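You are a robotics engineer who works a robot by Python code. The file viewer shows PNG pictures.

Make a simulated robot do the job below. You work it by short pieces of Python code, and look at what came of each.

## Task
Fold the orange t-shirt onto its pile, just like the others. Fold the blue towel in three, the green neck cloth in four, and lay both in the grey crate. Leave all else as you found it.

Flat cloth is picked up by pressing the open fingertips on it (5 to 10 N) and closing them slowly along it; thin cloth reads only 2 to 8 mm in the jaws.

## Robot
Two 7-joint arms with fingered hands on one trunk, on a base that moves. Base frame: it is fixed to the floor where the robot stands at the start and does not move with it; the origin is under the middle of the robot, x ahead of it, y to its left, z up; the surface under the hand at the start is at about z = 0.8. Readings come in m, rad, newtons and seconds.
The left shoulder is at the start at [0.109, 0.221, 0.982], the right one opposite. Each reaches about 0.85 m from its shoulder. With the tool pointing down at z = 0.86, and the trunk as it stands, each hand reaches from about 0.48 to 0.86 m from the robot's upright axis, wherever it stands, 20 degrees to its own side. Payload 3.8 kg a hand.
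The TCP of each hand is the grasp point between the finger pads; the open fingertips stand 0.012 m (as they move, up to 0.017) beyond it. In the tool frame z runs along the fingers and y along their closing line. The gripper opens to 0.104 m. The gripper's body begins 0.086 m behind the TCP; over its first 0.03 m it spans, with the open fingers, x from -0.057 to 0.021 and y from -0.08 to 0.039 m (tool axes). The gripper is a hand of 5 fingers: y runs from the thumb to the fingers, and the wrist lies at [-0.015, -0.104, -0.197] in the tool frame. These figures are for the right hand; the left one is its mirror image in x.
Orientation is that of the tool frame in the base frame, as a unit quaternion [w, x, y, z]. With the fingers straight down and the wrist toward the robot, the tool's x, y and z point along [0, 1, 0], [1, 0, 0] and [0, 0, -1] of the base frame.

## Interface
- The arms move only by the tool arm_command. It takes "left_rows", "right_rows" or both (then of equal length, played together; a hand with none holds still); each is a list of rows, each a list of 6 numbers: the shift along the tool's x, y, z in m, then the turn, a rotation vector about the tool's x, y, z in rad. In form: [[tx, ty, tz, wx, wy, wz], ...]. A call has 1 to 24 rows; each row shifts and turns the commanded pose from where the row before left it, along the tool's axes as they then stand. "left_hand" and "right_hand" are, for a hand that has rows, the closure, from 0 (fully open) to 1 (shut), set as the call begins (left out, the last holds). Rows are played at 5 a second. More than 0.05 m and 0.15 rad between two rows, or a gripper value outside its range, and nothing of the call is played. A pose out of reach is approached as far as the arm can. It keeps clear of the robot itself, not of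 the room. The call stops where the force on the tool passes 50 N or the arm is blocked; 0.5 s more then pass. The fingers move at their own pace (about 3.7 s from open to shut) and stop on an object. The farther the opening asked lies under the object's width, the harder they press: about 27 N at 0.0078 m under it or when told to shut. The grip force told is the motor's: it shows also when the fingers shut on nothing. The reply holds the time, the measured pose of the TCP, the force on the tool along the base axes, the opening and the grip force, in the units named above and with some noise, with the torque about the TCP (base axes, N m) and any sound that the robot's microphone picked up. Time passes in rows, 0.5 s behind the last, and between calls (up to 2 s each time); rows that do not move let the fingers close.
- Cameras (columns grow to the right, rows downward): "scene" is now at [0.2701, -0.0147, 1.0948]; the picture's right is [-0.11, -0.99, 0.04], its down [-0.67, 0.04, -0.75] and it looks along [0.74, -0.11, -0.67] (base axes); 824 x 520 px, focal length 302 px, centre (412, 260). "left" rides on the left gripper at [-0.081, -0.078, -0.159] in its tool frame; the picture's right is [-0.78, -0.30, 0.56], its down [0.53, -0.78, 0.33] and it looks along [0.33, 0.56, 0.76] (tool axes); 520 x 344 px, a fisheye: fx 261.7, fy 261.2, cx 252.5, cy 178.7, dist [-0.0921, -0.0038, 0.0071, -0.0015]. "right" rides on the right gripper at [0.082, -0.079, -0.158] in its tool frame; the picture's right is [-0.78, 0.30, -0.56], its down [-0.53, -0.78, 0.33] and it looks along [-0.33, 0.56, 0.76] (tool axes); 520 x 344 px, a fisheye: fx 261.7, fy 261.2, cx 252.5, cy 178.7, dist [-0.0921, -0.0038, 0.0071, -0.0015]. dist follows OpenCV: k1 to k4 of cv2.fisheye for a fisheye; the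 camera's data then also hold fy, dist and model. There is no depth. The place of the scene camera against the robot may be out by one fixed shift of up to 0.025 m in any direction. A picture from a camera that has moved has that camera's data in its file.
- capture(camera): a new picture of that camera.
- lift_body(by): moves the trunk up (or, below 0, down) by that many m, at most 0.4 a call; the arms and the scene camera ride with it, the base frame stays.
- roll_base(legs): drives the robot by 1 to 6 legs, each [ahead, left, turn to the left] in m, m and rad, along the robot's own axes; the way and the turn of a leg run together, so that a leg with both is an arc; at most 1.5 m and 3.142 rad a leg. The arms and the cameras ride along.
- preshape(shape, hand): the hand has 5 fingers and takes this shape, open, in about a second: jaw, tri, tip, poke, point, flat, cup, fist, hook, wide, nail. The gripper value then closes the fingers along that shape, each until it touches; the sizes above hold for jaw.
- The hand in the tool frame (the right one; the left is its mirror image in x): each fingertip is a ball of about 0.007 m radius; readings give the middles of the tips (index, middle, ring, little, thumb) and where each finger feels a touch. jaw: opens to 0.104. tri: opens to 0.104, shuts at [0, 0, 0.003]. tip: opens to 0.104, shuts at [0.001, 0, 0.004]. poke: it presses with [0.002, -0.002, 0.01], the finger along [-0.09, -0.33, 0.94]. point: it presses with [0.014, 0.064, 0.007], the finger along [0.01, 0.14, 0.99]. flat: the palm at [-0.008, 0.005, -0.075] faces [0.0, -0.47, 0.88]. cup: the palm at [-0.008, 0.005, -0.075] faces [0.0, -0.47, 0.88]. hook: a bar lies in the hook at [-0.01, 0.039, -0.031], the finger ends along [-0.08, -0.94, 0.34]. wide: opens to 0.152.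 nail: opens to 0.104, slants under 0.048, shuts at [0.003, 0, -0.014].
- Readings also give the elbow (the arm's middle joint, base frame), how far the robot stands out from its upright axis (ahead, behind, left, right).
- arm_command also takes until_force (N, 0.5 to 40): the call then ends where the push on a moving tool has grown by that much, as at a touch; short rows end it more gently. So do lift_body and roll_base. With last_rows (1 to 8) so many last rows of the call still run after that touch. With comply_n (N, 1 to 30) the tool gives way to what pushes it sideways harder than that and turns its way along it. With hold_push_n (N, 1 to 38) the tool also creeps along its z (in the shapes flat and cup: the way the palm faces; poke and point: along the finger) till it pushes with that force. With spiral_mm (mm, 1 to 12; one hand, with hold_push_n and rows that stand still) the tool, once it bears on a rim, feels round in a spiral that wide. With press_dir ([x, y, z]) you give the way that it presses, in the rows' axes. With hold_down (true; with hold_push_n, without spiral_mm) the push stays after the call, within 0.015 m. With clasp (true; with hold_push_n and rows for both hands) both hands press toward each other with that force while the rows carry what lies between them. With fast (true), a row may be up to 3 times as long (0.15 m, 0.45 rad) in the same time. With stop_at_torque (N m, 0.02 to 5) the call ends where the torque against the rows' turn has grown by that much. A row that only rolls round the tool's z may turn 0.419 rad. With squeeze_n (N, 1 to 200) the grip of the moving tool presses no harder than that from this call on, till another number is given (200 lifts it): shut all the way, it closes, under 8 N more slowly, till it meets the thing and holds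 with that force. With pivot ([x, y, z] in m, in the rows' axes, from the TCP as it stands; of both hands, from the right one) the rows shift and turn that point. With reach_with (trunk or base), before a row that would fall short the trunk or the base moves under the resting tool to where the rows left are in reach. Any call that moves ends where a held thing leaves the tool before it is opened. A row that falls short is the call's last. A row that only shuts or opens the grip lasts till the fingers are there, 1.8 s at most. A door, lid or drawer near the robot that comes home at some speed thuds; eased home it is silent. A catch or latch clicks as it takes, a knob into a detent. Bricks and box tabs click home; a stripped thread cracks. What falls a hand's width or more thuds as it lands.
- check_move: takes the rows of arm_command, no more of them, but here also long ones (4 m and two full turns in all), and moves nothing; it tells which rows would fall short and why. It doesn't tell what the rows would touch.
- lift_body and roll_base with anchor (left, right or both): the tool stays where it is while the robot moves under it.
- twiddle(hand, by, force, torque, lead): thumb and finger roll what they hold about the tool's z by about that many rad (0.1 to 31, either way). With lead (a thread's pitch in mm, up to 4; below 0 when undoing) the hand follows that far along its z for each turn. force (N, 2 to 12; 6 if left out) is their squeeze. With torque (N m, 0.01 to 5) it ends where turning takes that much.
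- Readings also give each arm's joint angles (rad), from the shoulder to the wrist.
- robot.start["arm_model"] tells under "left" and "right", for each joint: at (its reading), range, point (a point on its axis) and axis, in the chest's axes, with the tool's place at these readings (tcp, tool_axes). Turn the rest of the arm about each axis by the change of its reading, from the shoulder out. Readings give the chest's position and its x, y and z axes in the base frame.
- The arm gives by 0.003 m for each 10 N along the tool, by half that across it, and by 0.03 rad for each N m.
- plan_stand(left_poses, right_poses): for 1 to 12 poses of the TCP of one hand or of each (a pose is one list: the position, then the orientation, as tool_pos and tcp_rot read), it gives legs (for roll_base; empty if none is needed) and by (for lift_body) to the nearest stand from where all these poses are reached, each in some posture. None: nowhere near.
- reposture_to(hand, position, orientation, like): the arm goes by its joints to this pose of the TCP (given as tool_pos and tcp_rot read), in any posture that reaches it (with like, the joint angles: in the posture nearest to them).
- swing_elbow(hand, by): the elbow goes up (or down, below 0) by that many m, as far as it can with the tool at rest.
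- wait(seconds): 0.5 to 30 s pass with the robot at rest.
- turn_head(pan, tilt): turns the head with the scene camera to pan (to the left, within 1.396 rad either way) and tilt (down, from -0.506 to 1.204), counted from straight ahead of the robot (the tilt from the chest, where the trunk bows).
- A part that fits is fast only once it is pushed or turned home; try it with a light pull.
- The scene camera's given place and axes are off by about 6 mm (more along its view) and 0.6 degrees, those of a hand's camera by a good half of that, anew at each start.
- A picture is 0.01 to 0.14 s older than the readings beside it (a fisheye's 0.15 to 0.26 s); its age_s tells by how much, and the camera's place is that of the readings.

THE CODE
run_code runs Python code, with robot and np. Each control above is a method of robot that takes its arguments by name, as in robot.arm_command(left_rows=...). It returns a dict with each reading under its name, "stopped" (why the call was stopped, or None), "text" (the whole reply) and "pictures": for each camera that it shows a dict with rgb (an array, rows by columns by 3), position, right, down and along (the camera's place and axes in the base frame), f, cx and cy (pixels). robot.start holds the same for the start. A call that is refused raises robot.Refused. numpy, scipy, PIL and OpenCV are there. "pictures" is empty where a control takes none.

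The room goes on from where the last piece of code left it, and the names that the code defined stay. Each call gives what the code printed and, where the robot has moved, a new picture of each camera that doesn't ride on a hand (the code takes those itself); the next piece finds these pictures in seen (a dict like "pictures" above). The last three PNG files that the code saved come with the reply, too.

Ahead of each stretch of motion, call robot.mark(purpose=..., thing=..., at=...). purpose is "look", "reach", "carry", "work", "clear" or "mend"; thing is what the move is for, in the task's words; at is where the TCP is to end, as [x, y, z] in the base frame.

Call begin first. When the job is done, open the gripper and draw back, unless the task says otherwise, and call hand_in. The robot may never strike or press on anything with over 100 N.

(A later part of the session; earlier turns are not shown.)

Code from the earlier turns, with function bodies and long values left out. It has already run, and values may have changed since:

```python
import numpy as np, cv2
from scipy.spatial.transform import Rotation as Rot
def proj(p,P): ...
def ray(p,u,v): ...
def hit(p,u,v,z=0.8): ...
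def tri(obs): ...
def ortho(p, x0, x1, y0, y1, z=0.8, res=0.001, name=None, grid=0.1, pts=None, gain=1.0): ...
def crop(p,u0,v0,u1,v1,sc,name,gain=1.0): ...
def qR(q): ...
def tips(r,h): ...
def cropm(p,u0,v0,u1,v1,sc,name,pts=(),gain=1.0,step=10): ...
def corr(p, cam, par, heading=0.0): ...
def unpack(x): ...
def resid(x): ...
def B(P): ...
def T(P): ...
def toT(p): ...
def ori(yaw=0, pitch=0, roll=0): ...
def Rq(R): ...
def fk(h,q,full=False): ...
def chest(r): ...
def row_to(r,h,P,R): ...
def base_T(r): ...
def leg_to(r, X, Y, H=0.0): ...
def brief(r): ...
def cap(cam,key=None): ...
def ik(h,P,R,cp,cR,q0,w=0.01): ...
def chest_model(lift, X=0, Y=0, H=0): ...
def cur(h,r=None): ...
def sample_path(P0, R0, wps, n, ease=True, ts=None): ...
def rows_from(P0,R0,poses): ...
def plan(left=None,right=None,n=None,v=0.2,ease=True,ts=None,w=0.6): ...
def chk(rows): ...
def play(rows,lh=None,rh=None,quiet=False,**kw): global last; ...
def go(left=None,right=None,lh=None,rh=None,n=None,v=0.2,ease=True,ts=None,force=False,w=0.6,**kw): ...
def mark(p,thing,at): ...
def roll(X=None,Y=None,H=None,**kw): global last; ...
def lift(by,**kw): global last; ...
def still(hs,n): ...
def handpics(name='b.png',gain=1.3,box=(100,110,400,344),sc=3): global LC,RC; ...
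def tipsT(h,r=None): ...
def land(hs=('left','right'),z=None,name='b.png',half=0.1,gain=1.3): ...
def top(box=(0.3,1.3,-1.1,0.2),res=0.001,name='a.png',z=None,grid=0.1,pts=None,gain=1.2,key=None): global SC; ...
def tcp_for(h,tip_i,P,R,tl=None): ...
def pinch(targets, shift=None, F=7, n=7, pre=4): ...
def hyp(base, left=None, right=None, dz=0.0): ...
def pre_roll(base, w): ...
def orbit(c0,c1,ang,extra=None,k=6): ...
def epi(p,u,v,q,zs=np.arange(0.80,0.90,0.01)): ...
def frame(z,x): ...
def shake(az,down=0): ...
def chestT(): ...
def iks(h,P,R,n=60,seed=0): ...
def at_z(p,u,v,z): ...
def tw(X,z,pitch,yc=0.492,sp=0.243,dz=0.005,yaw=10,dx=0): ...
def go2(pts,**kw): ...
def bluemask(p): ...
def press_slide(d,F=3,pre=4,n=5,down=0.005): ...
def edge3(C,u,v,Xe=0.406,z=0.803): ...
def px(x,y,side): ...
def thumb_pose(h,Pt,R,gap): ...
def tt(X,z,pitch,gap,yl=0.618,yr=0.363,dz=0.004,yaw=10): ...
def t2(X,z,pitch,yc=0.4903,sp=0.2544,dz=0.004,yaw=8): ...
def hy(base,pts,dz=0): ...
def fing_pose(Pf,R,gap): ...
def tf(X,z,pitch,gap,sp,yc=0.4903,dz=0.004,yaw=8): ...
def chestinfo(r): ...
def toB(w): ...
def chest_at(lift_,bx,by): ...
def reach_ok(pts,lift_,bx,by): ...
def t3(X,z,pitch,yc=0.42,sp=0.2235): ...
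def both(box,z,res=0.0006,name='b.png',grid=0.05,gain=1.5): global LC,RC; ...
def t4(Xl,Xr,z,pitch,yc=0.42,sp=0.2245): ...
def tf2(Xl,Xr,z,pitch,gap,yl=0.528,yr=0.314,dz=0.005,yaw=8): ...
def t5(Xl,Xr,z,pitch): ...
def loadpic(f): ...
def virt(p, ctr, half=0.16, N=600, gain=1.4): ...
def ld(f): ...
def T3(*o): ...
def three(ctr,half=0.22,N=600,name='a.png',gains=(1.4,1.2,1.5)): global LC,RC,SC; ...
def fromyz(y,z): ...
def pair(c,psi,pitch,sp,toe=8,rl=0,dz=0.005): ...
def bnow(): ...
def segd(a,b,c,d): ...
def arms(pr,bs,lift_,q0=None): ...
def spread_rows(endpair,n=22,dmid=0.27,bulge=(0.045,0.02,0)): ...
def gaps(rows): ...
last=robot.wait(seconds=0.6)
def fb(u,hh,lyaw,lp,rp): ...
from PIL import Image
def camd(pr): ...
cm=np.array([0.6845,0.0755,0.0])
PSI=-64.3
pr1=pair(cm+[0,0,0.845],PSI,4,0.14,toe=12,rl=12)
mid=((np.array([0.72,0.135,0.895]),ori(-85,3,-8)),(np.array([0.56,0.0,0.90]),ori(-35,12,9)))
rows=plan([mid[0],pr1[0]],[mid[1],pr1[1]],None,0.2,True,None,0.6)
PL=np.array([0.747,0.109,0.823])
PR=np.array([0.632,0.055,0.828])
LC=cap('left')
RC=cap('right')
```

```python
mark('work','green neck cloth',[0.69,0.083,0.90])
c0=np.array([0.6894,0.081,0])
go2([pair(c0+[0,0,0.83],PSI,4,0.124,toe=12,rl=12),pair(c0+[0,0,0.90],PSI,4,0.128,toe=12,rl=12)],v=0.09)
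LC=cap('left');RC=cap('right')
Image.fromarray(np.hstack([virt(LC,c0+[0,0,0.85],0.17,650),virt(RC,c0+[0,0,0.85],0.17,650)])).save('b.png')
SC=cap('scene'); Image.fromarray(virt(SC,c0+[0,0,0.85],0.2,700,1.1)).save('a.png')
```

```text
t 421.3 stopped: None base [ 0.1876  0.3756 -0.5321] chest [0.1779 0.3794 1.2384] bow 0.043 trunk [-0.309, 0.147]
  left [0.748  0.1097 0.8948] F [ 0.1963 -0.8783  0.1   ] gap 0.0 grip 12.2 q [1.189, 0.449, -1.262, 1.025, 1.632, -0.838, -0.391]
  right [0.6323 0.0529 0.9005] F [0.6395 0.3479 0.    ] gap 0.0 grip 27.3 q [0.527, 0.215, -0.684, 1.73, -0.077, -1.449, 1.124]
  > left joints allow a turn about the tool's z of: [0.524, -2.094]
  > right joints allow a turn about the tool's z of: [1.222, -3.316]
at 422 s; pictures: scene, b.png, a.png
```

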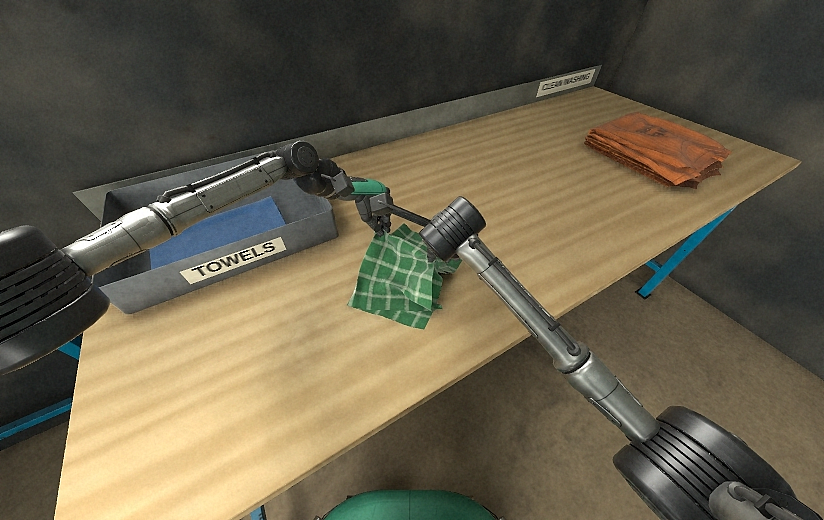

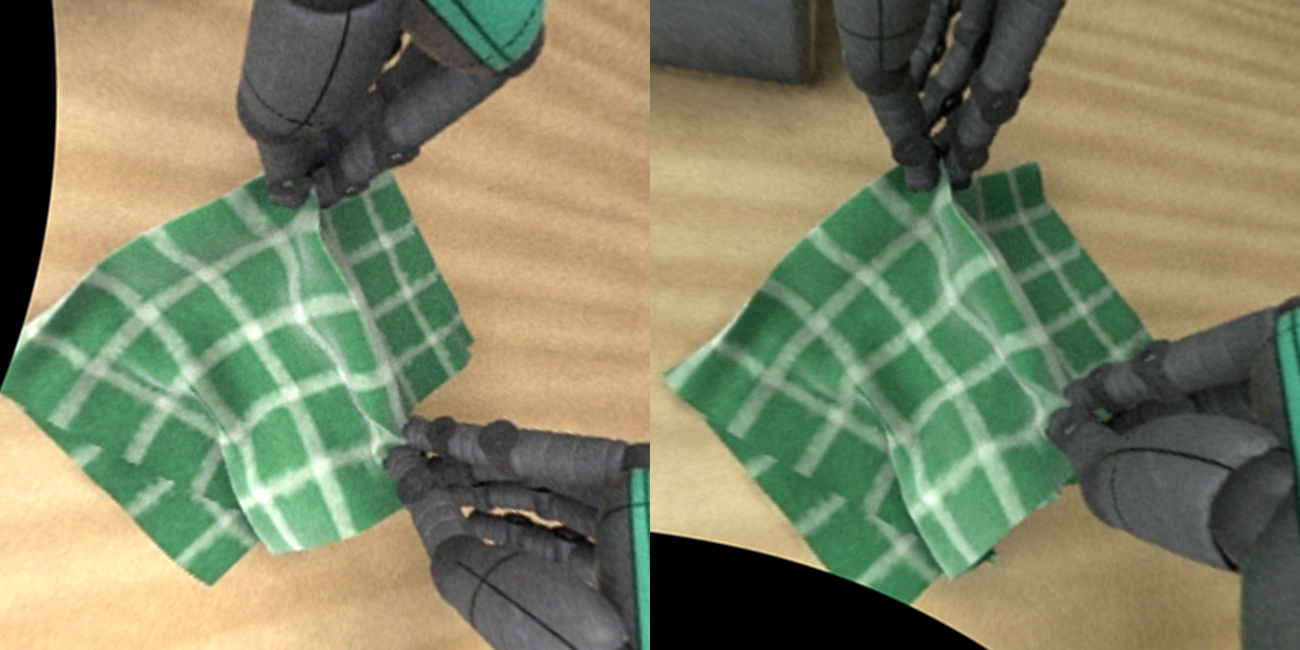

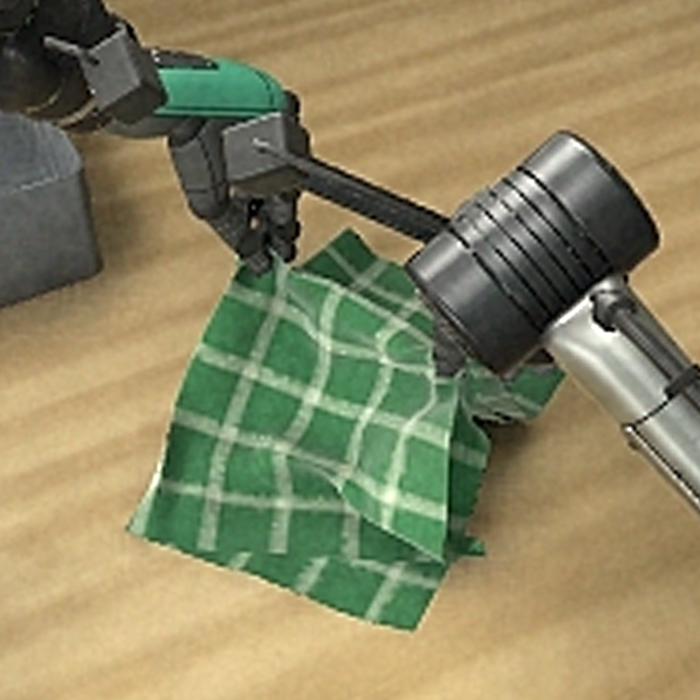

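```python
LC=cap('left');RC=cap('right');SC=cap('scene')
top(box=(0.48,0.90,-0.12,0.30),res=0.0006,grid=0.05,pts=[cur('left')[0],cur('right')[0]])
Image.fromarray(np.hstack([virt(RC,[0.615,0.075,0.86],0.09,650,1.6),virt(SC,[0.62,0.07,0.85],0.09,650,1.3)])).save('b.png')
for h in ('left','right'):
    P,R=cur(h); print(h,np.round(R.inv().apply(np.array(tipsT(h))-P),3))
```

```text
left [[-0.004  0.007  0.005]
 [ 0.011  0.002  0.004]
 [ 0.028 -0.     0.   ]
 [ 0.042  0.002 -0.012]
 [-0.002 -0.007  0.004]]
right [[ 0.006  0.005  0.005]
 [-0.012 -0.002  0.001]
 [-0.027 -0.     0.   ]
 [-0.043  0.002 -0.012]
 [ 0.002 -0.008  0.003]]
at 422 s; pictures: a.png, b.png
```

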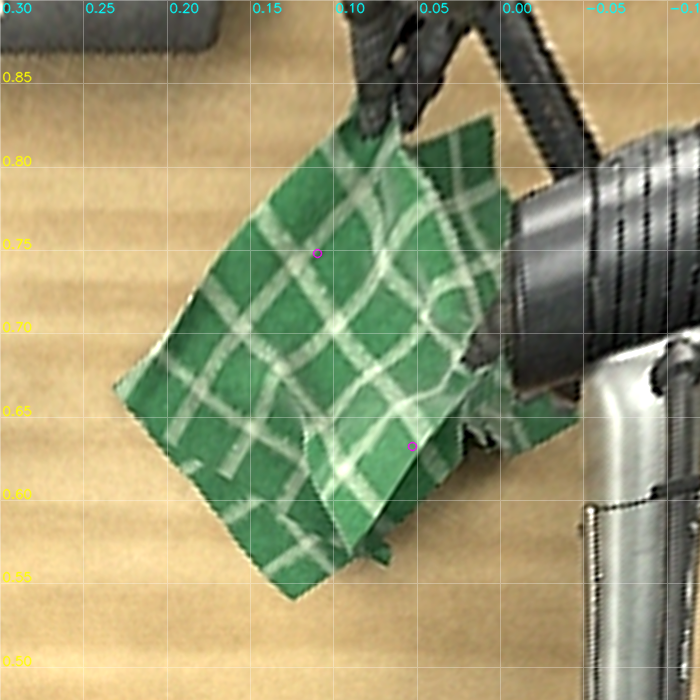

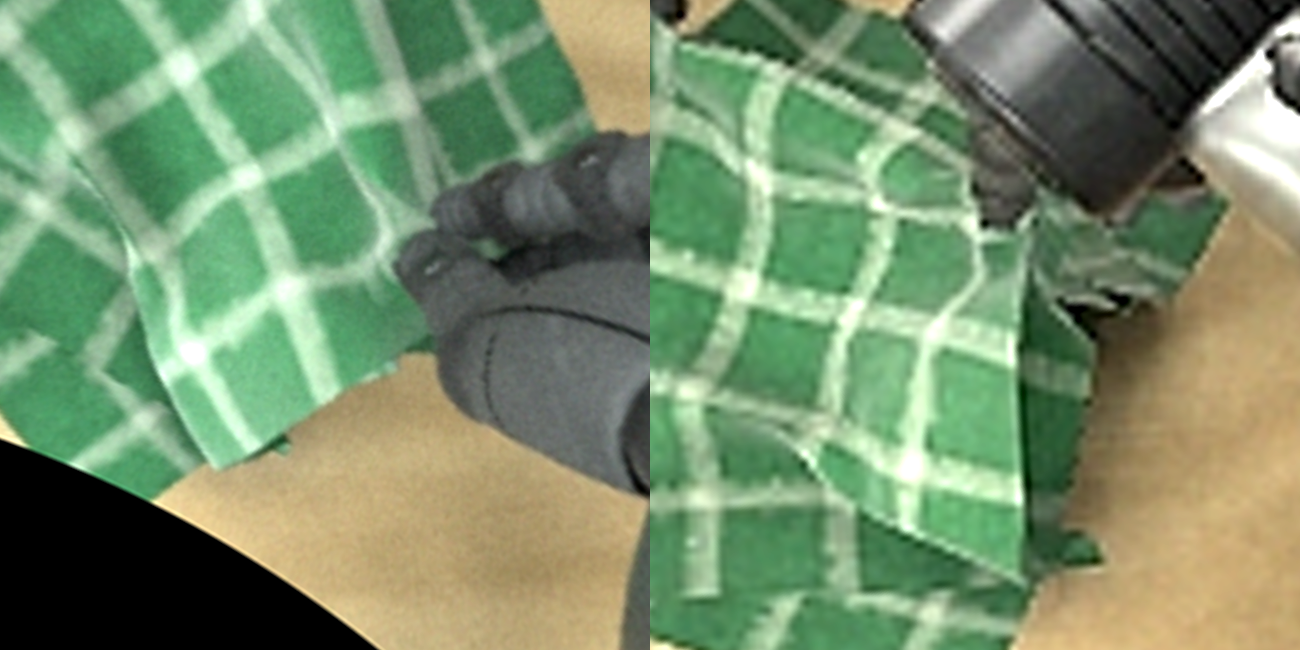

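```python
W=[pair(c0+[0,0,0.96],PSI,8,0.129,toe=12,rl=12),pair(c0+[0,0,1.02],PSI+5,16,0.13,toe=12,rl=12),pair(c0+[0.01,-0.003,1.075],-44,30,0.131,toe=10,rl=12),pair(c0+[0.025,-0.012,1.10],-30.5,42,0.132,toe=8,rl=12)]
print([camd(w) for w in W])
rows=plan([w[0] for w in W],[w[1] for w in W],None,0.10,True,None,0.35)
print(len(rows['left']),chk(rows),gaps(rows))
```

```text
[0.08, 0.09, 0.092, 0.088]
22 every row is in reach [0.129 0.129 0.129 0.129 0.129 0.129 0.129 0.129 0.13  0.131 0.131 0.132 0.132 0.132 0.131 0.131 0.131 0.131 0.131 0.131 0.132 0.132]
at 422 s; pictures: scene
```

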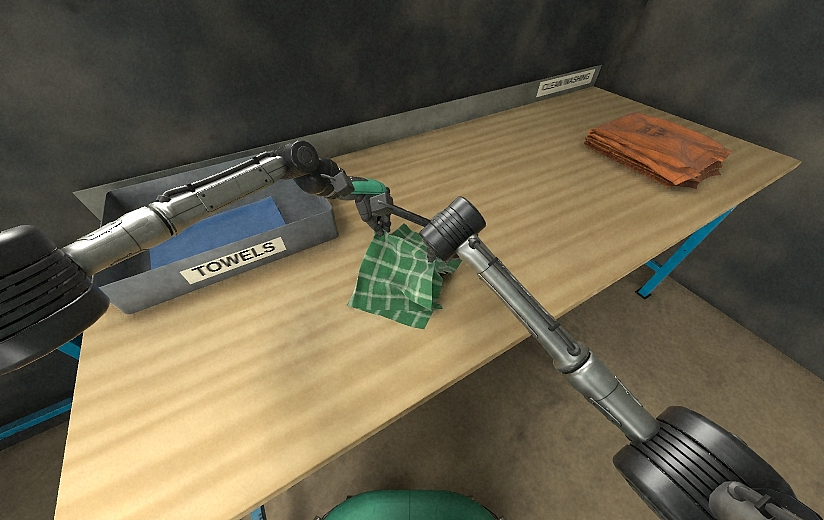

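```python
mark('work','green neck cloth',c0+[0.025,-0.012,1.10])
play(rows)
def hang(ctr=None,half=0.14):
    global LC,RC,SC
    c=(cur('left')[0]+cur('right')[0])/2-[0,0,0.09] if ctr is None else np.array(ctr)
    LC=cap('left');RC=cap('right');SC=cap('scene')
    Image.fromarray(np.hstack([virt(LC,c,half,650,1.5),virt(RC,c,half,650,1.5)])).save('b.png')
    Image.fromarray(virt(SC,c,half,700,1.2)).save('a.png')
hang()
```

```text
t 427.2 stopped: None base [ 0.1876  0.3756 -0.5321] chest [0.1781 0.3793 1.2371] bow 0.043 trunk [-0.309, 0.147]
  left [0.7492 0.1262 1.1001] F [-0.2583 -1.5948  0.5   ] gap 0.0 grip 12.4 q [0.953, 0.785, -0.979, 1.958, 0.11, -0.785, 1.197]
  right [0.6801 0.0116 1.1047] F [ 0.7141  1.3892 -0.1   ] gap 0.0 grip 27.1 q [0.658, 0.503, -0.6, 1.958, 0.141, -0.859, 0.768]
  > left joints allow a turn about the tool's z of: [0.698, -2.094]
  > right joints allow a turn about the tool's z of: [1.745, -0.698]
at 427 s; pictures: scene, b.png, a.png
```

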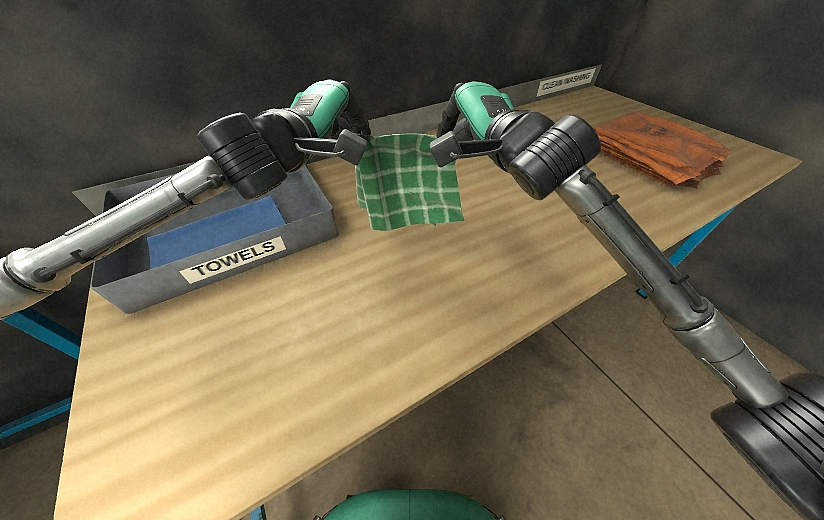

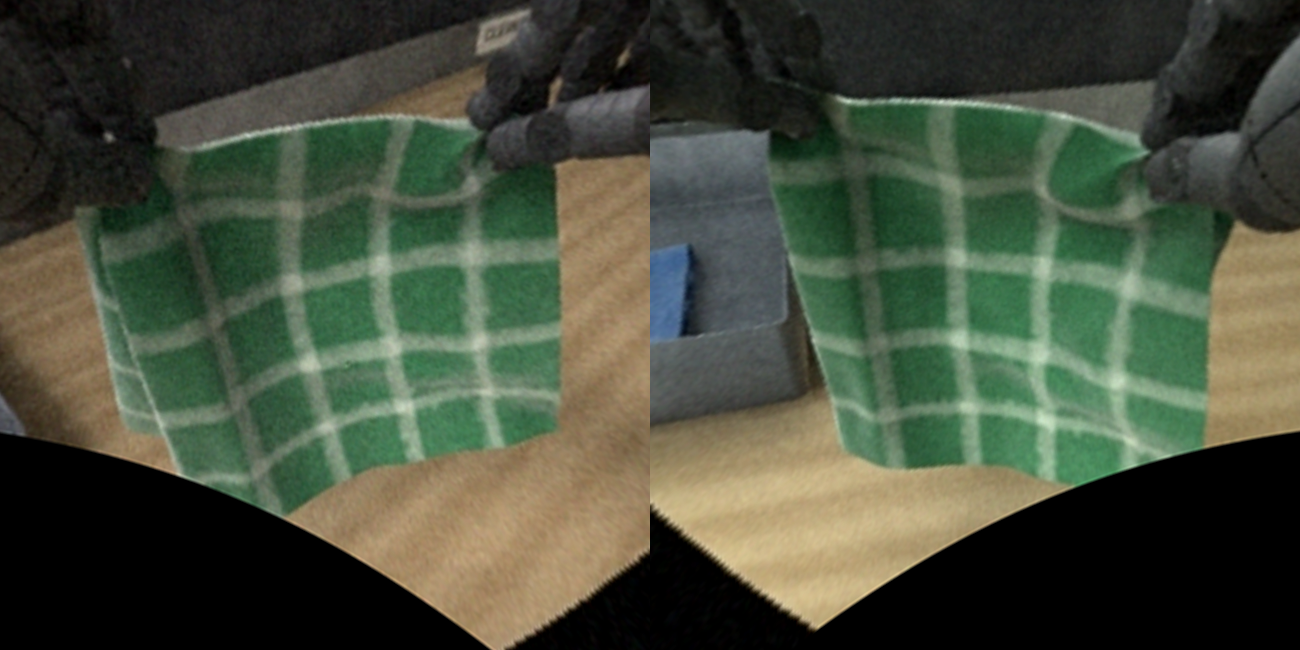

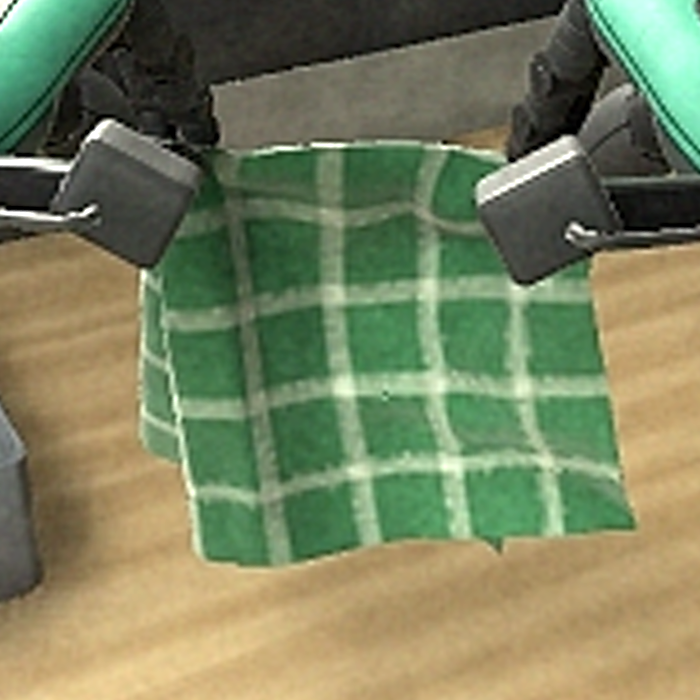

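```python
mark('carry','green neck cloth',(cur('left')[0]+cur('right')[0])/2)
lift(-0.135,anchor='both')
hang(half=0.16)
```

```text
t 430.0 stopped: None base [ 0.1876  0.3755 -0.5321] chest [0.2152 0.3574 1.0982] bow 0.152 trunk [-0.174, 0.282]
  left [0.7487 0.1259 1.1012] F [-0.3996 -1.4214  0.4   ] gap 0.0 grip 12.3 q [1.351, 0.792, -0.841, 2.11, 0.48, -1.089, 1.03]
  right [0.6801 0.0117 1.1062] F [0.465  1.1286 0.    ] gap 0.0 grip 26.6 q [1.086, 0.459, -0.508, 2.1, 0.36, -1.257, 0.696]
at 430 s; pictures: scene, b.png, a.png
```

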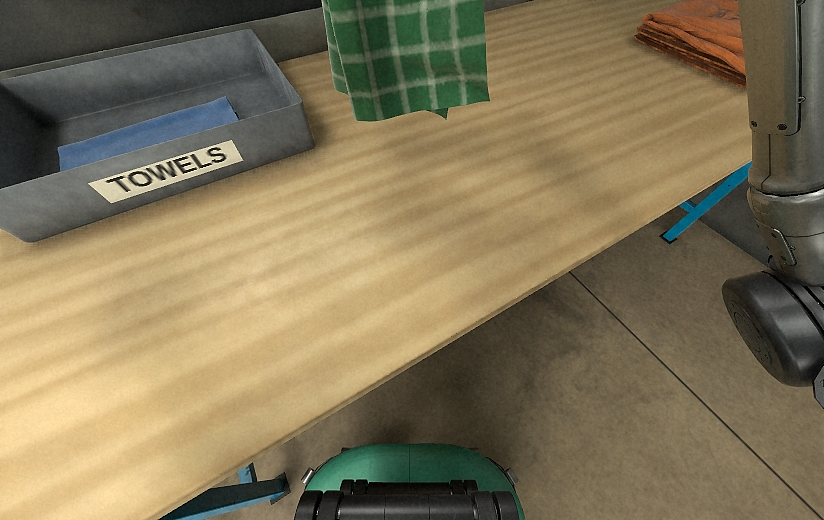

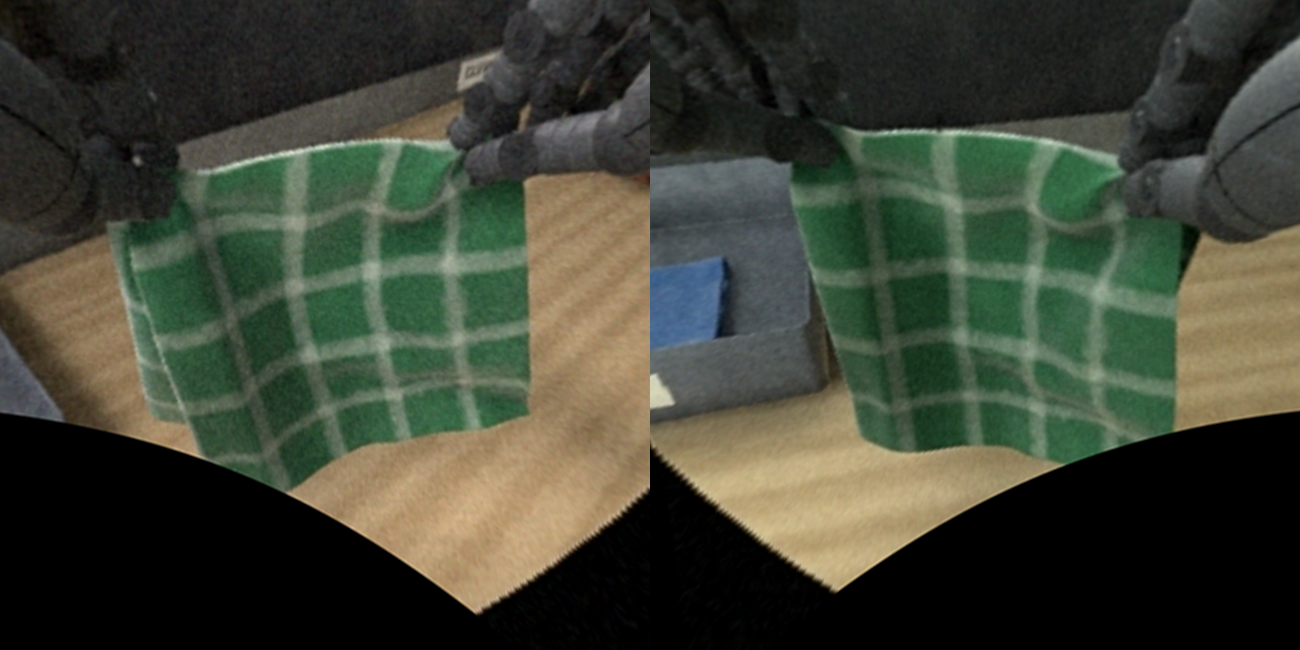

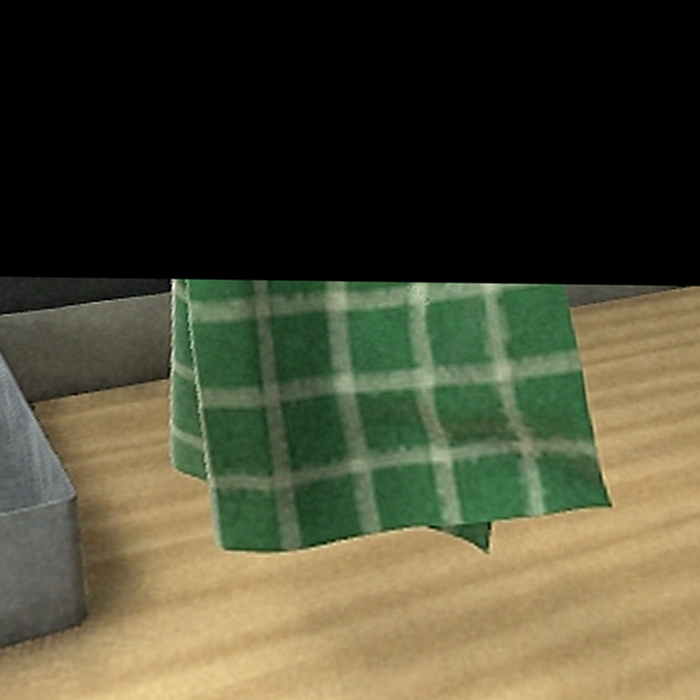

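```python
print([k for k in last.keys()])
SC=cap('scene')
Image.fromarray(SC['rgb'][0:140,300:520]).resize((1320,840),Image.LANCZOS).save('a.png')
print({k:SC[k] for k in ('position','right','down','along')})
```

```text
['stopped', 'text', 'clock', 'left_tool_pos', 'left_tcp_rot', 'left_wrist_force', 'left_ft_torque', 'left_finger_gap', 'left_grasp_force', 'left_shape', 'left_fingertips', 'left_joint angles', 'left_elbow', 'right_tool_pos', 'right_tcp_rot', 'right_wrist_force', 'right_ft_torque', 'right_finger_gap', 'right_grasp_force', 'right_shape', 'right_fingertips', 'right_joint angles', 'right_elbow', 'trunk travel left (down, up)', 'robot x, y, heading', 'stands out', 'chest position', 'chest axes', 'head pan, tilt', 'pictures']
{'position': array([0.3468, 0.2628, 1.1627]), 'right': array([-0.5058, -0.8626, -0.0015]), 'down': array([-0.7191,  0.4227, -0.5516]), 'along': array([ 0.4765, -0.2779, -0.8341])}
at 431 s; pictures: a.png
```

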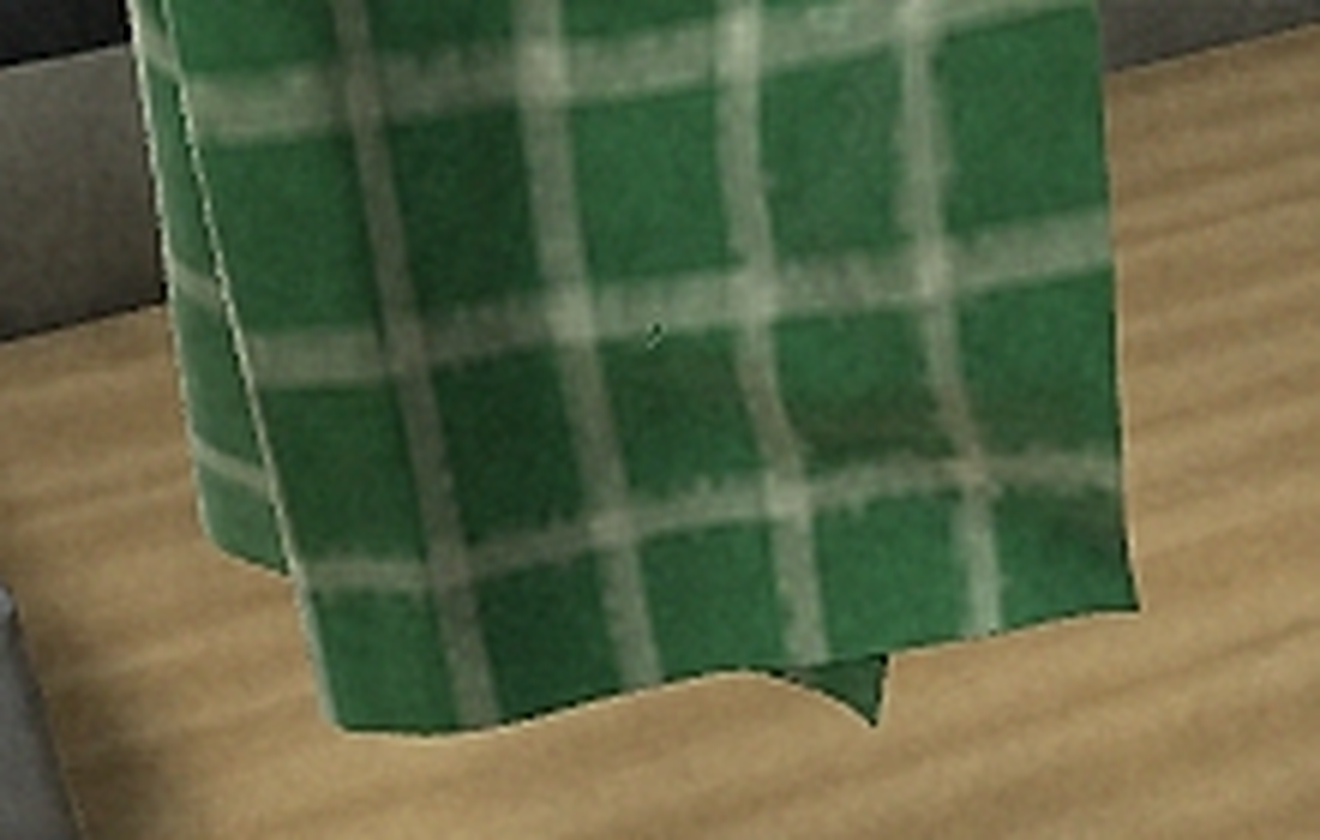

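```python
print(last['chest axes'],last['chest position'])
cp=T(last['chest position']); ax=np.array(last['chest axes']); bow_now=np.arcsin(-ax[0][2]); print(bow_now)
Rb=Rot.from_euler('z',-0.5321)
loc=(Rb*Rot.from_euler('y',bow_now)).inv().apply(SC['position']-cp)
o1=np.array([0.1781,0.3793,1.2371])+(Rb*Rot.from_euler('y',bow_now*0.043/0.152)).apply(loc); print(o1)
def vray(o,ctr,half,N,u,v):
    a=np.array(ctr)-o; a/=np.linalg.norm(a); r_=np.cross(a,[0,0,1]); r_/=np.linalg.norm(r_); dn=np.cross(a,r_)
    if a[2]<-0.85: r_=np.array([0,-1.,0]); r_-=a*np.dot(a,r_); r_/=np.linalg.norm(r_); dn=np.cross(a,r_)
    P=np.array(ctr)+(u/(N-1)*2-1)*half*r_+(v/(N-1)*2-1)*half*dn; d=P-o; return o,d/np.linalg.norm(d)
def meet(*rs):
    A=sum(np.eye(3)-np.outer(d,d) for o,d in rs); b=sum((np.eye(3)-np.outer(d,d))@o for o,d in rs); P=np.linalg.solve(A,b)
    return P,max(np.linalg.norm(np.cross(P-o,d)) for o,d in rs)
c1=(np.array([0.7492,0.1262,1.1001])+[0.6801,0.0116,1.1047])/2-[0,0,0.09]; cc=c1+[0,0,0.09]
for nm,a,b in (('tip',(500,553),(445.7,120.7)),('right',(636,527),(489.4,100.9)),('left',(198,557),(355.7,120.9)),('farleft',(142,445),(334.1,89.6))):
    P,e=meet(vray(o1,c1,0.14,700,*a),(SC['position'],ray(SC,*b))); print(nm,np.round(Rb.inv().apply(P-cc),3),round(e,4))
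```

```text
[[0.7131, -0.6696, -0.2077], [0.6845, 0.729, 0.0], [0.1514, -0.1421, 0.9782]] [0.288, 0.3018, 1.0982]
0.20922309509867248
[0.2998 0.2906 1.325 ]
tip [ 0.002 -0.067 -0.197] 0.0008
right [-0.038 -0.116 -0.146] 0.0003
left [-0.019  0.062 -0.185] 0.0018
farleft [ 0.041  0.097 -0.173] 0.0001
at 431 s; pictures: none, as the robot has not moved
```

```python
PLh,RLh=cur('left'); H0=-30.5
fw=Rot.from_euler('z',H0,degrees=True).apply([1,0,0]); lf=Rot.from_euler('z',H0,degrees=True).apply([0,1,0]); up=np.array([0,0,1.])
def arc(a,r=0.128,f=0): return PLh-lf*r*np.cos(np.radians(a))-up*r*np.sin(np.radians(a))+up*0.005+fw*f
W=[(arc(18,0.13),ori(H0+8,35,26)),(arc(40),ori(H0+6,25,42))]
rows=plan(None,W,None,0.08,True,None,0.35); print(len(rows['right']),chk(rows))
print([camd(((PLh,RLh),w)) for w in W])
for a,p,r in ((55,20,55),(65,20,60),(55,10,50),(65,30,60)):
    print(a,p,r,chk(plan(None,W+[(arc(a,0.14),ori(H0,p,r))],None,0.15,True,None,0.6)))
```

```text
11 every row is in reach
[0.122, 0.145]
55 20 55 every row is in reach
65 20 60 every row is in reach
55 10 50 every row is in reach
65 30 60 every row is in reach
at 431 s; pictures: scene
```

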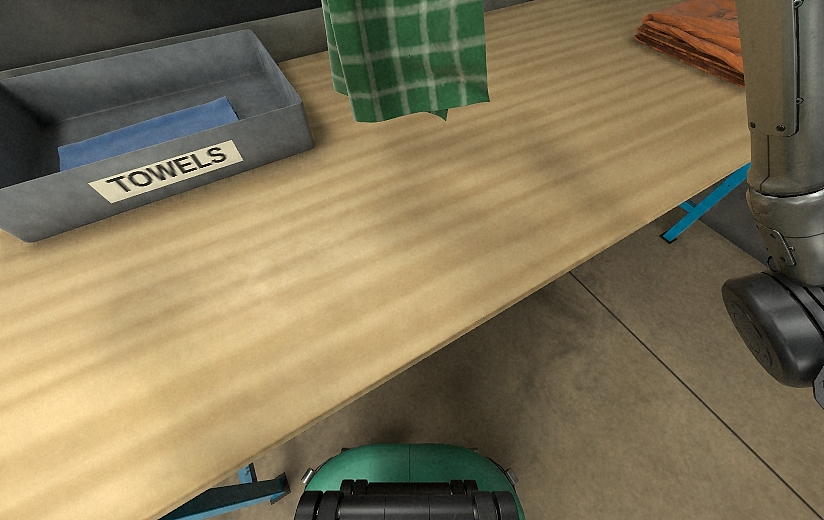

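```python
mark('mend','green neck cloth',W[-1][0])
last=robot.turn_head(pan=0.0,tilt=0.35)
play(rows)
hang(ctr=PLh-lf*0.04-up*0.12,half=0.17)
```

```text
t 435.0 stopped: None base [ 0.1876  0.3756 -0.5321] chest [0.2151 0.3573 1.0982] bow 0.152 trunk [-0.174, 0.282]
  left [0.7484 0.1264 1.1003] F [ 0.0987 -0.9001  0.1   ] gap 0.0 grip 12.9 q [1.349, 0.794, -0.841, 2.112, 0.48, -1.089, 1.031]
  right [0.6993 0.0411 1.0223] F [ 0.7268 -0.0425  0.    ] gap 0.0 grip 26.5 q [0.878, 0.408, -0.384, 1.93, 0.799, -1.038, 0.679]
  > right joints allow a turn about the tool's z of: [2.443, -3.316]
at 435 s; pictures: scene, b.png, a.png
```

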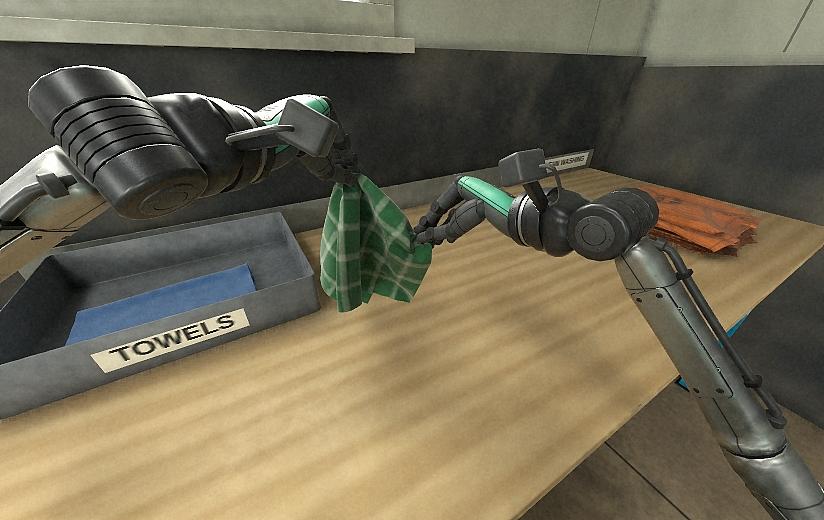

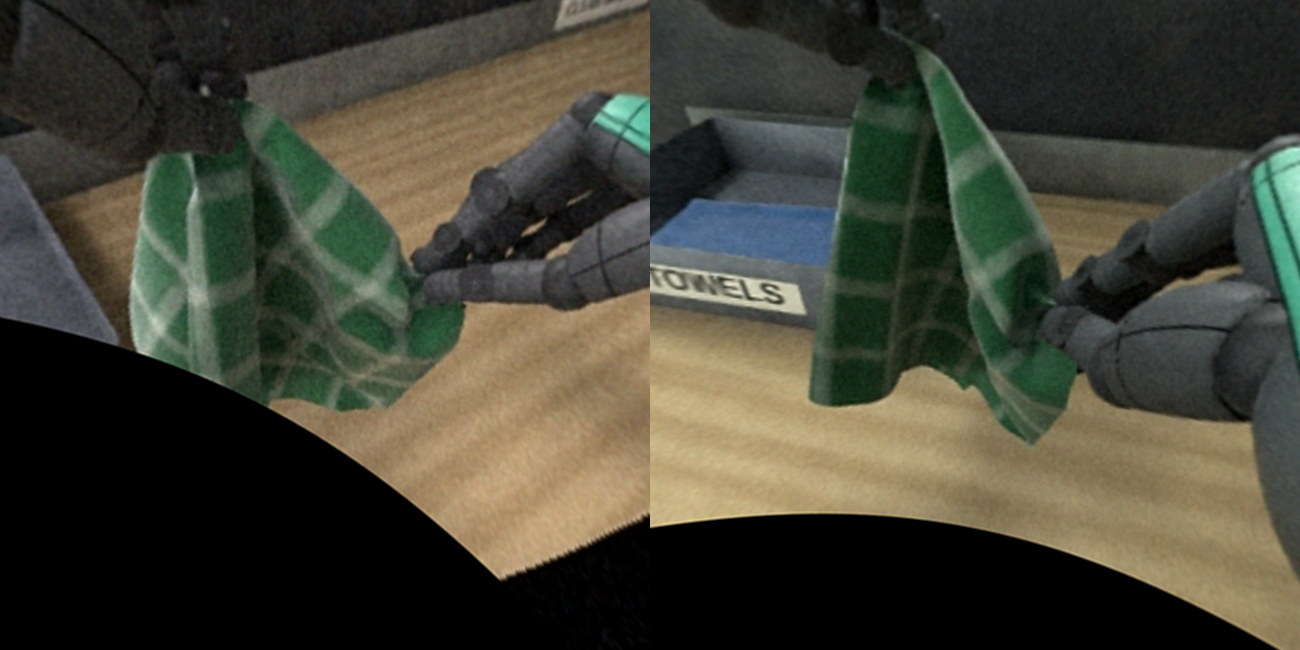

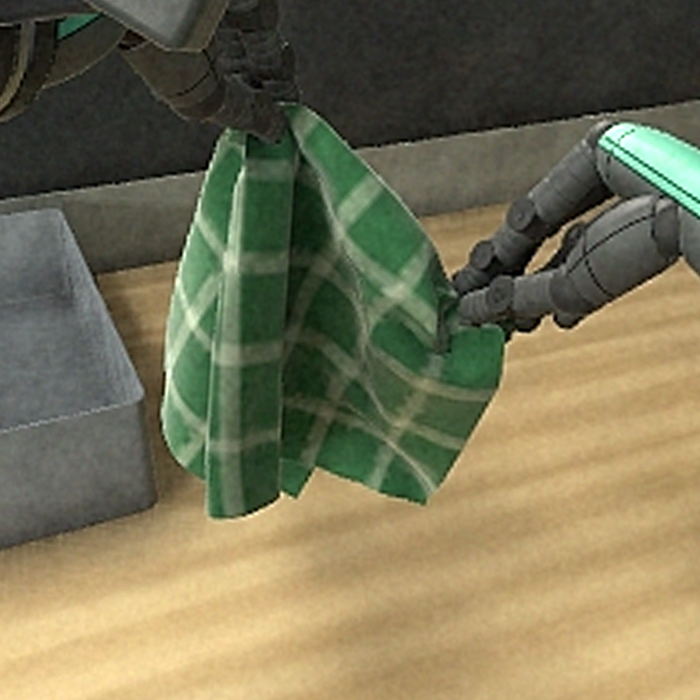

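```python
mark('mend','green neck cloth',cur('right')[0])
play({'right':[[0.0]*6]*12},None,0.3)
hang(ctr=PLh-lf*0.03-up*0.13,half=0.17)
```

```text
t 438.1 stopped: None base [ 0.1876  0.3756 -0.5321] chest [0.2152 0.3574 1.0982] bow 0.152 trunk [-0.174, 0.282]
  left [0.7484 0.1264 1.1003] F [ 0.0769 -0.8025  0.3   ] gap 0.0 grip 12.1 q [1.349, 0.794, -0.841, 2.112, 0.48, -1.089, 1.031]
  right [0.6992 0.0412 1.0223] F [ 0.4122 -0.0103 -0.1   ] gap 0.0752 grip 0.0 q [0.878, 0.408, -0.384, 1.93, 0.798, -1.038, 0.679]
  > right joints allow a turn about the tool's z of: [2.443, -3.316]
at 438 s; pictures: scene, b.png, a.png
```

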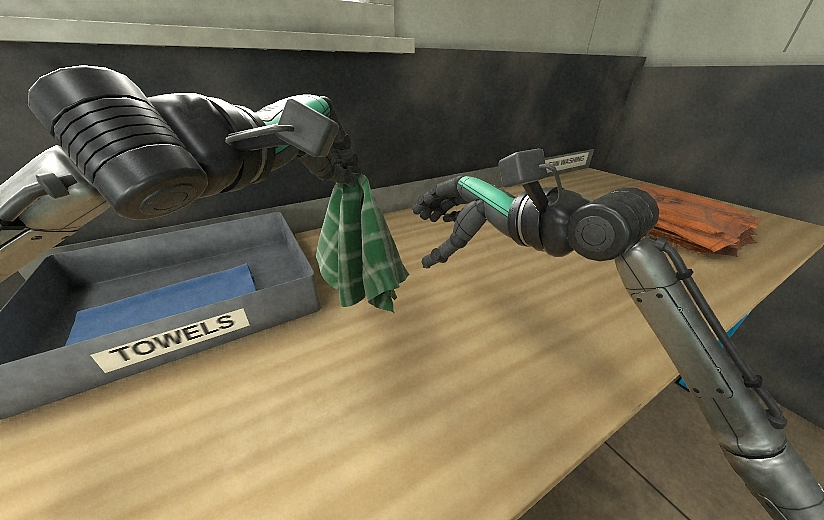

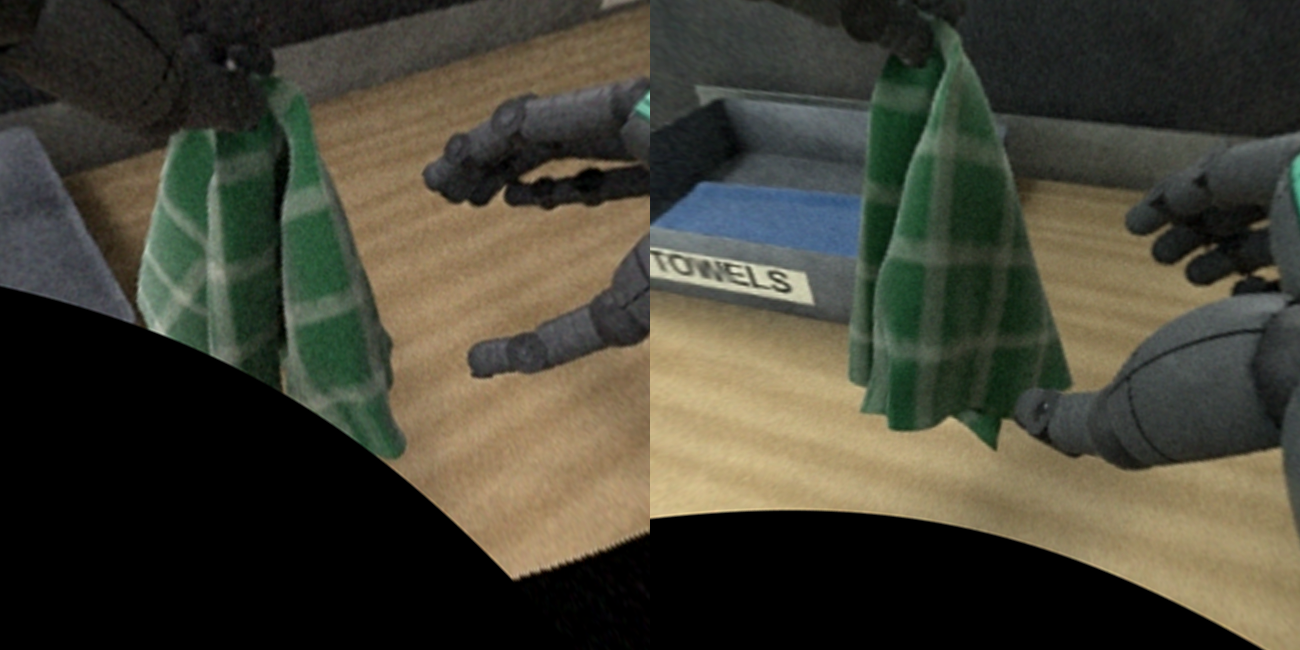

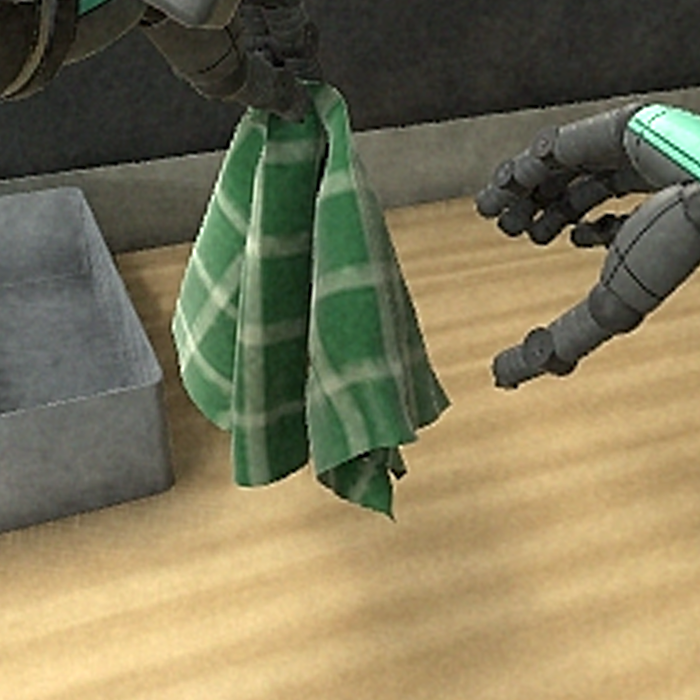

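```python
LC=cap('left');RC=cap('right');SC=cap('scene')
ctr=PLh-lf*0.04-up*0.16
Image.fromarray(np.hstack([virt(SC,ctr,0.09,700,1.5),virt(RC,ctr,0.09,700,2.0)])).save('b.png')
CT=ctr.copy()
```

```text
at 440 s; pictures: b.png
```

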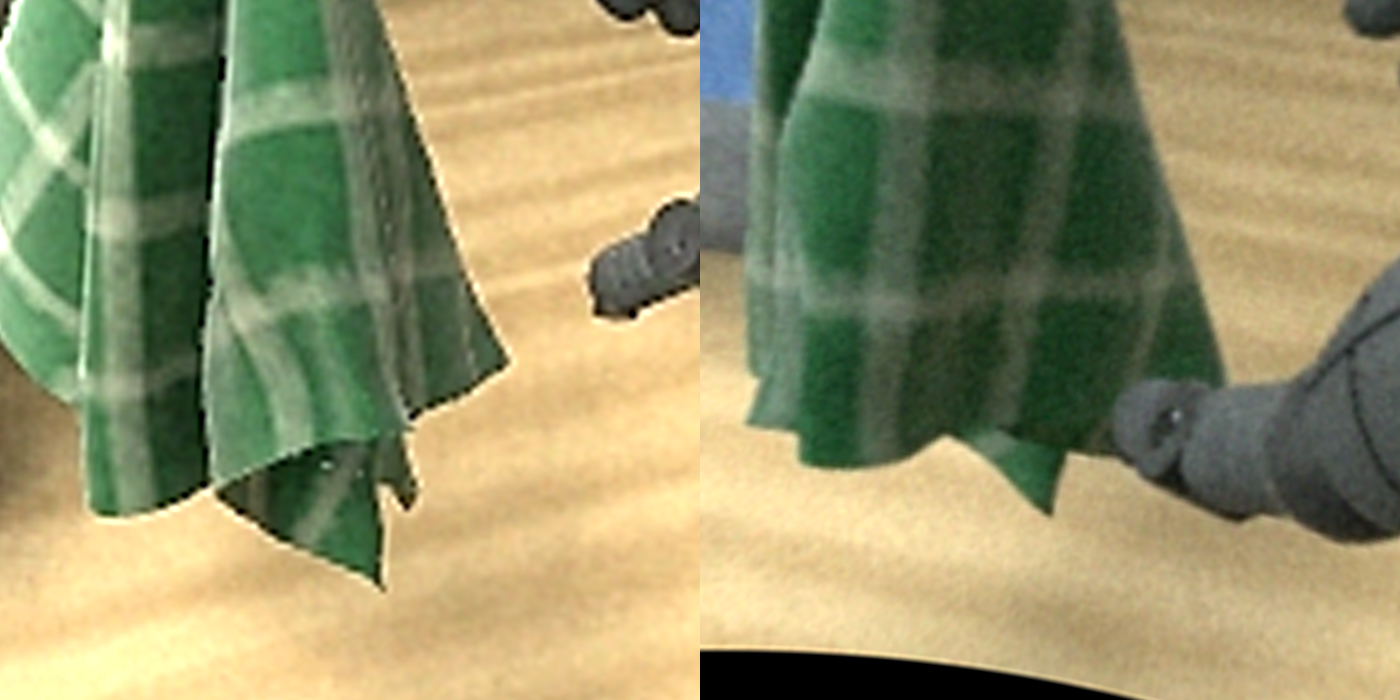

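```python
def tv(a,b,ctr=None,half=0.09,N=700):
    ctr=CT if ctr is None else ctr
    P,e=meet(vray(SC['position'],ctr,half,N,*a),vray(RC['position'],ctr,half,N,*b)); d=P-PLh
    return np.round([d@fw,-d@lf,d[2]],3),round(e,4)
for nm,a,b in (('nearlobe',(212,485),(50,424)),('4th',(295,450),(85,428)),('bulge',(350,440),(102,462)),('5th',(392,432),(178,463)),('dip',(408,422),(250,435)),('6th',(418,412),(305,428)),('farlobe',(510,365),(525,385)),('corner',(382,590),(350,513)),
  ('5x1',(372,290),(190,305)),('6x1',(405,280),(322,292)),('7x1',(445,272),(455,275)),('4x1',(240,315),(85,285)),('5x2',(342,105),(203,85)),('6x2',(375,105),(362,98)),('fold near',(92,512),(52,375))):
    print(nm,tv(a,b))
print('cams',[np.round([(C['position']-PLh)@fw,-(C['position']-PLh)@lf,(C['position']-PLh)[2]],3) for C in (SC,RC,LC)])
print([np.round([(p-PLh)@fw,-(p-PLh)@lf,(p-PLh)[2]],3) for p in np.array(tipsT('right'))])
```

```text
nearlobe (array([-0.073,  0.016, -0.146]), np.float64(0.0026))
4th (array([-0.074,  0.035, -0.132]), np.float64(0.0039))
bulge (array([-0.078,  0.048, -0.126]), np.float64(0.003))
5th (array([-0.067,  0.055, -0.132]), np.float64(0.0033))
dip (array([-0.048,  0.056, -0.141]), np.float64(0.0045))
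6th (array([-0.034,  0.058, -0.15 ]), np.float64(0.0036))
farlobe (array([ 0.031,  0.078, -0.179]), np.float64(0.0048))
corner (array([-0.005,  0.046, -0.234]), np.float64(0.0048))
5x1 (array([-0.053,  0.049, -0.103]), np.float64(0.0043))
6x1 (array([-0.022,  0.053, -0.119]), np.float64(0.0043))
7x1 (array([ 0.018,  0.06 , -0.141]), np.float64(0.0054))
4x1 (array([-0.058,  0.022, -0.109]), np.float64(0.0027))
5x2 (array([-0.038,  0.041, -0.066]), np.float64(0.0044))
6x2 (array([-0.001,  0.045, -0.085]), np.float64(0.0038))
fold near (array([-0.053, -0.018, -0.173]), np.float64(0.0027))
cams [array([-0.385,  0.086,  0.109]), array([-0.132,  0.159,  0.041]), array([-0.179,  0.022,  0.075])]
[array([ 0.039,  0.087, -0.059]), array([ 0.044,  0.1  , -0.07 ]), array([ 0.05 ,  0.114, -0.078]), array([ 0.05 ,  0.133, -0.079]), array([-0.04,  0.1 , -0.1 ])]
at 440 s; pictures: none, as the robot has not moved
```

```python
def W_(f,r,z): return fw*f-lf*r+up*z
def frame(d,y):
    x=-np.array(d)/np.linalg.norm(d); y=np.array(y)-x*np.dot(y,x); y/=np.linalg.norm(y); return Rot.from_matrix(np.c_[x,y,np.cross(x,y)])
Rg=frame(W_(-0.029,0.014,-0.066),W_(0.038,0.028,-0.013))
Pg=PLh+W_(-0.045,0.041,-0.123)
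print('z',[round(float(Rg.apply([0,0,1])@a),2) for a in (fw,-lf,up)])
for fwd in (0,0.04,0.08):
    sh=fw*fwd
    Pre=Pg+sh-Rg.apply([0,0,0.05])
    rows=plan([(PLh+sh,RLh),(PLh+sh,RLh)],[(Pre,Rg),(Pg+sh,Rg)],None,0.1,True,None,0.5)
    print(fwd,chk(rows),camd(((PLh+sh,RLh),(Pre,Rg))),camd(((PLh+sh,RLh),(Pg+sh,Rg))))
    o,d=arms(((PLh+sh,RLh),(Pre,Rg)),bnow(),0.09,{h:last[h+'_joint angles'] for h in ('left','right')}); print(d,[(np.round(o[h][0],2).tolist(),np.round(o[h][1],3)) for h in o])
```

```text
z [0.46, -0.8, -0.37]
0 every row is in reach 0.13 0.103
0.28752338367977376 [([1.37, 0.77, -0.84, 2.09, 0.48, -1.09, 1.02], np.float64(0.0)), ([0.56, 0.06, -0.39, 2.29, 0.07, -1.47, 1.69], np.float64(0.0))]
0.04 every row is in reach 0.13 0.103
0.28757327869364 [([1.4, 0.71, -0.87, 1.93, 0.49, -1.01, 0.96], np.float64(0.0)), ([0.64, 0.04, -0.36, 2.14, 0.11, -1.41, 1.66], np.float64(0.0))]
0.08 every row is in reach 0.13 0.103
0.2875255175403357 [([1.44, 0.64, -0.89, 1.76, 0.51, -0.93, 0.9], np.float64(0.0)), ([0.73, 0.02, -0.33, 1.99, 0.14, -1.34, 1.63], np.float64(0.0))]
at 440 s; pictures: scene
```

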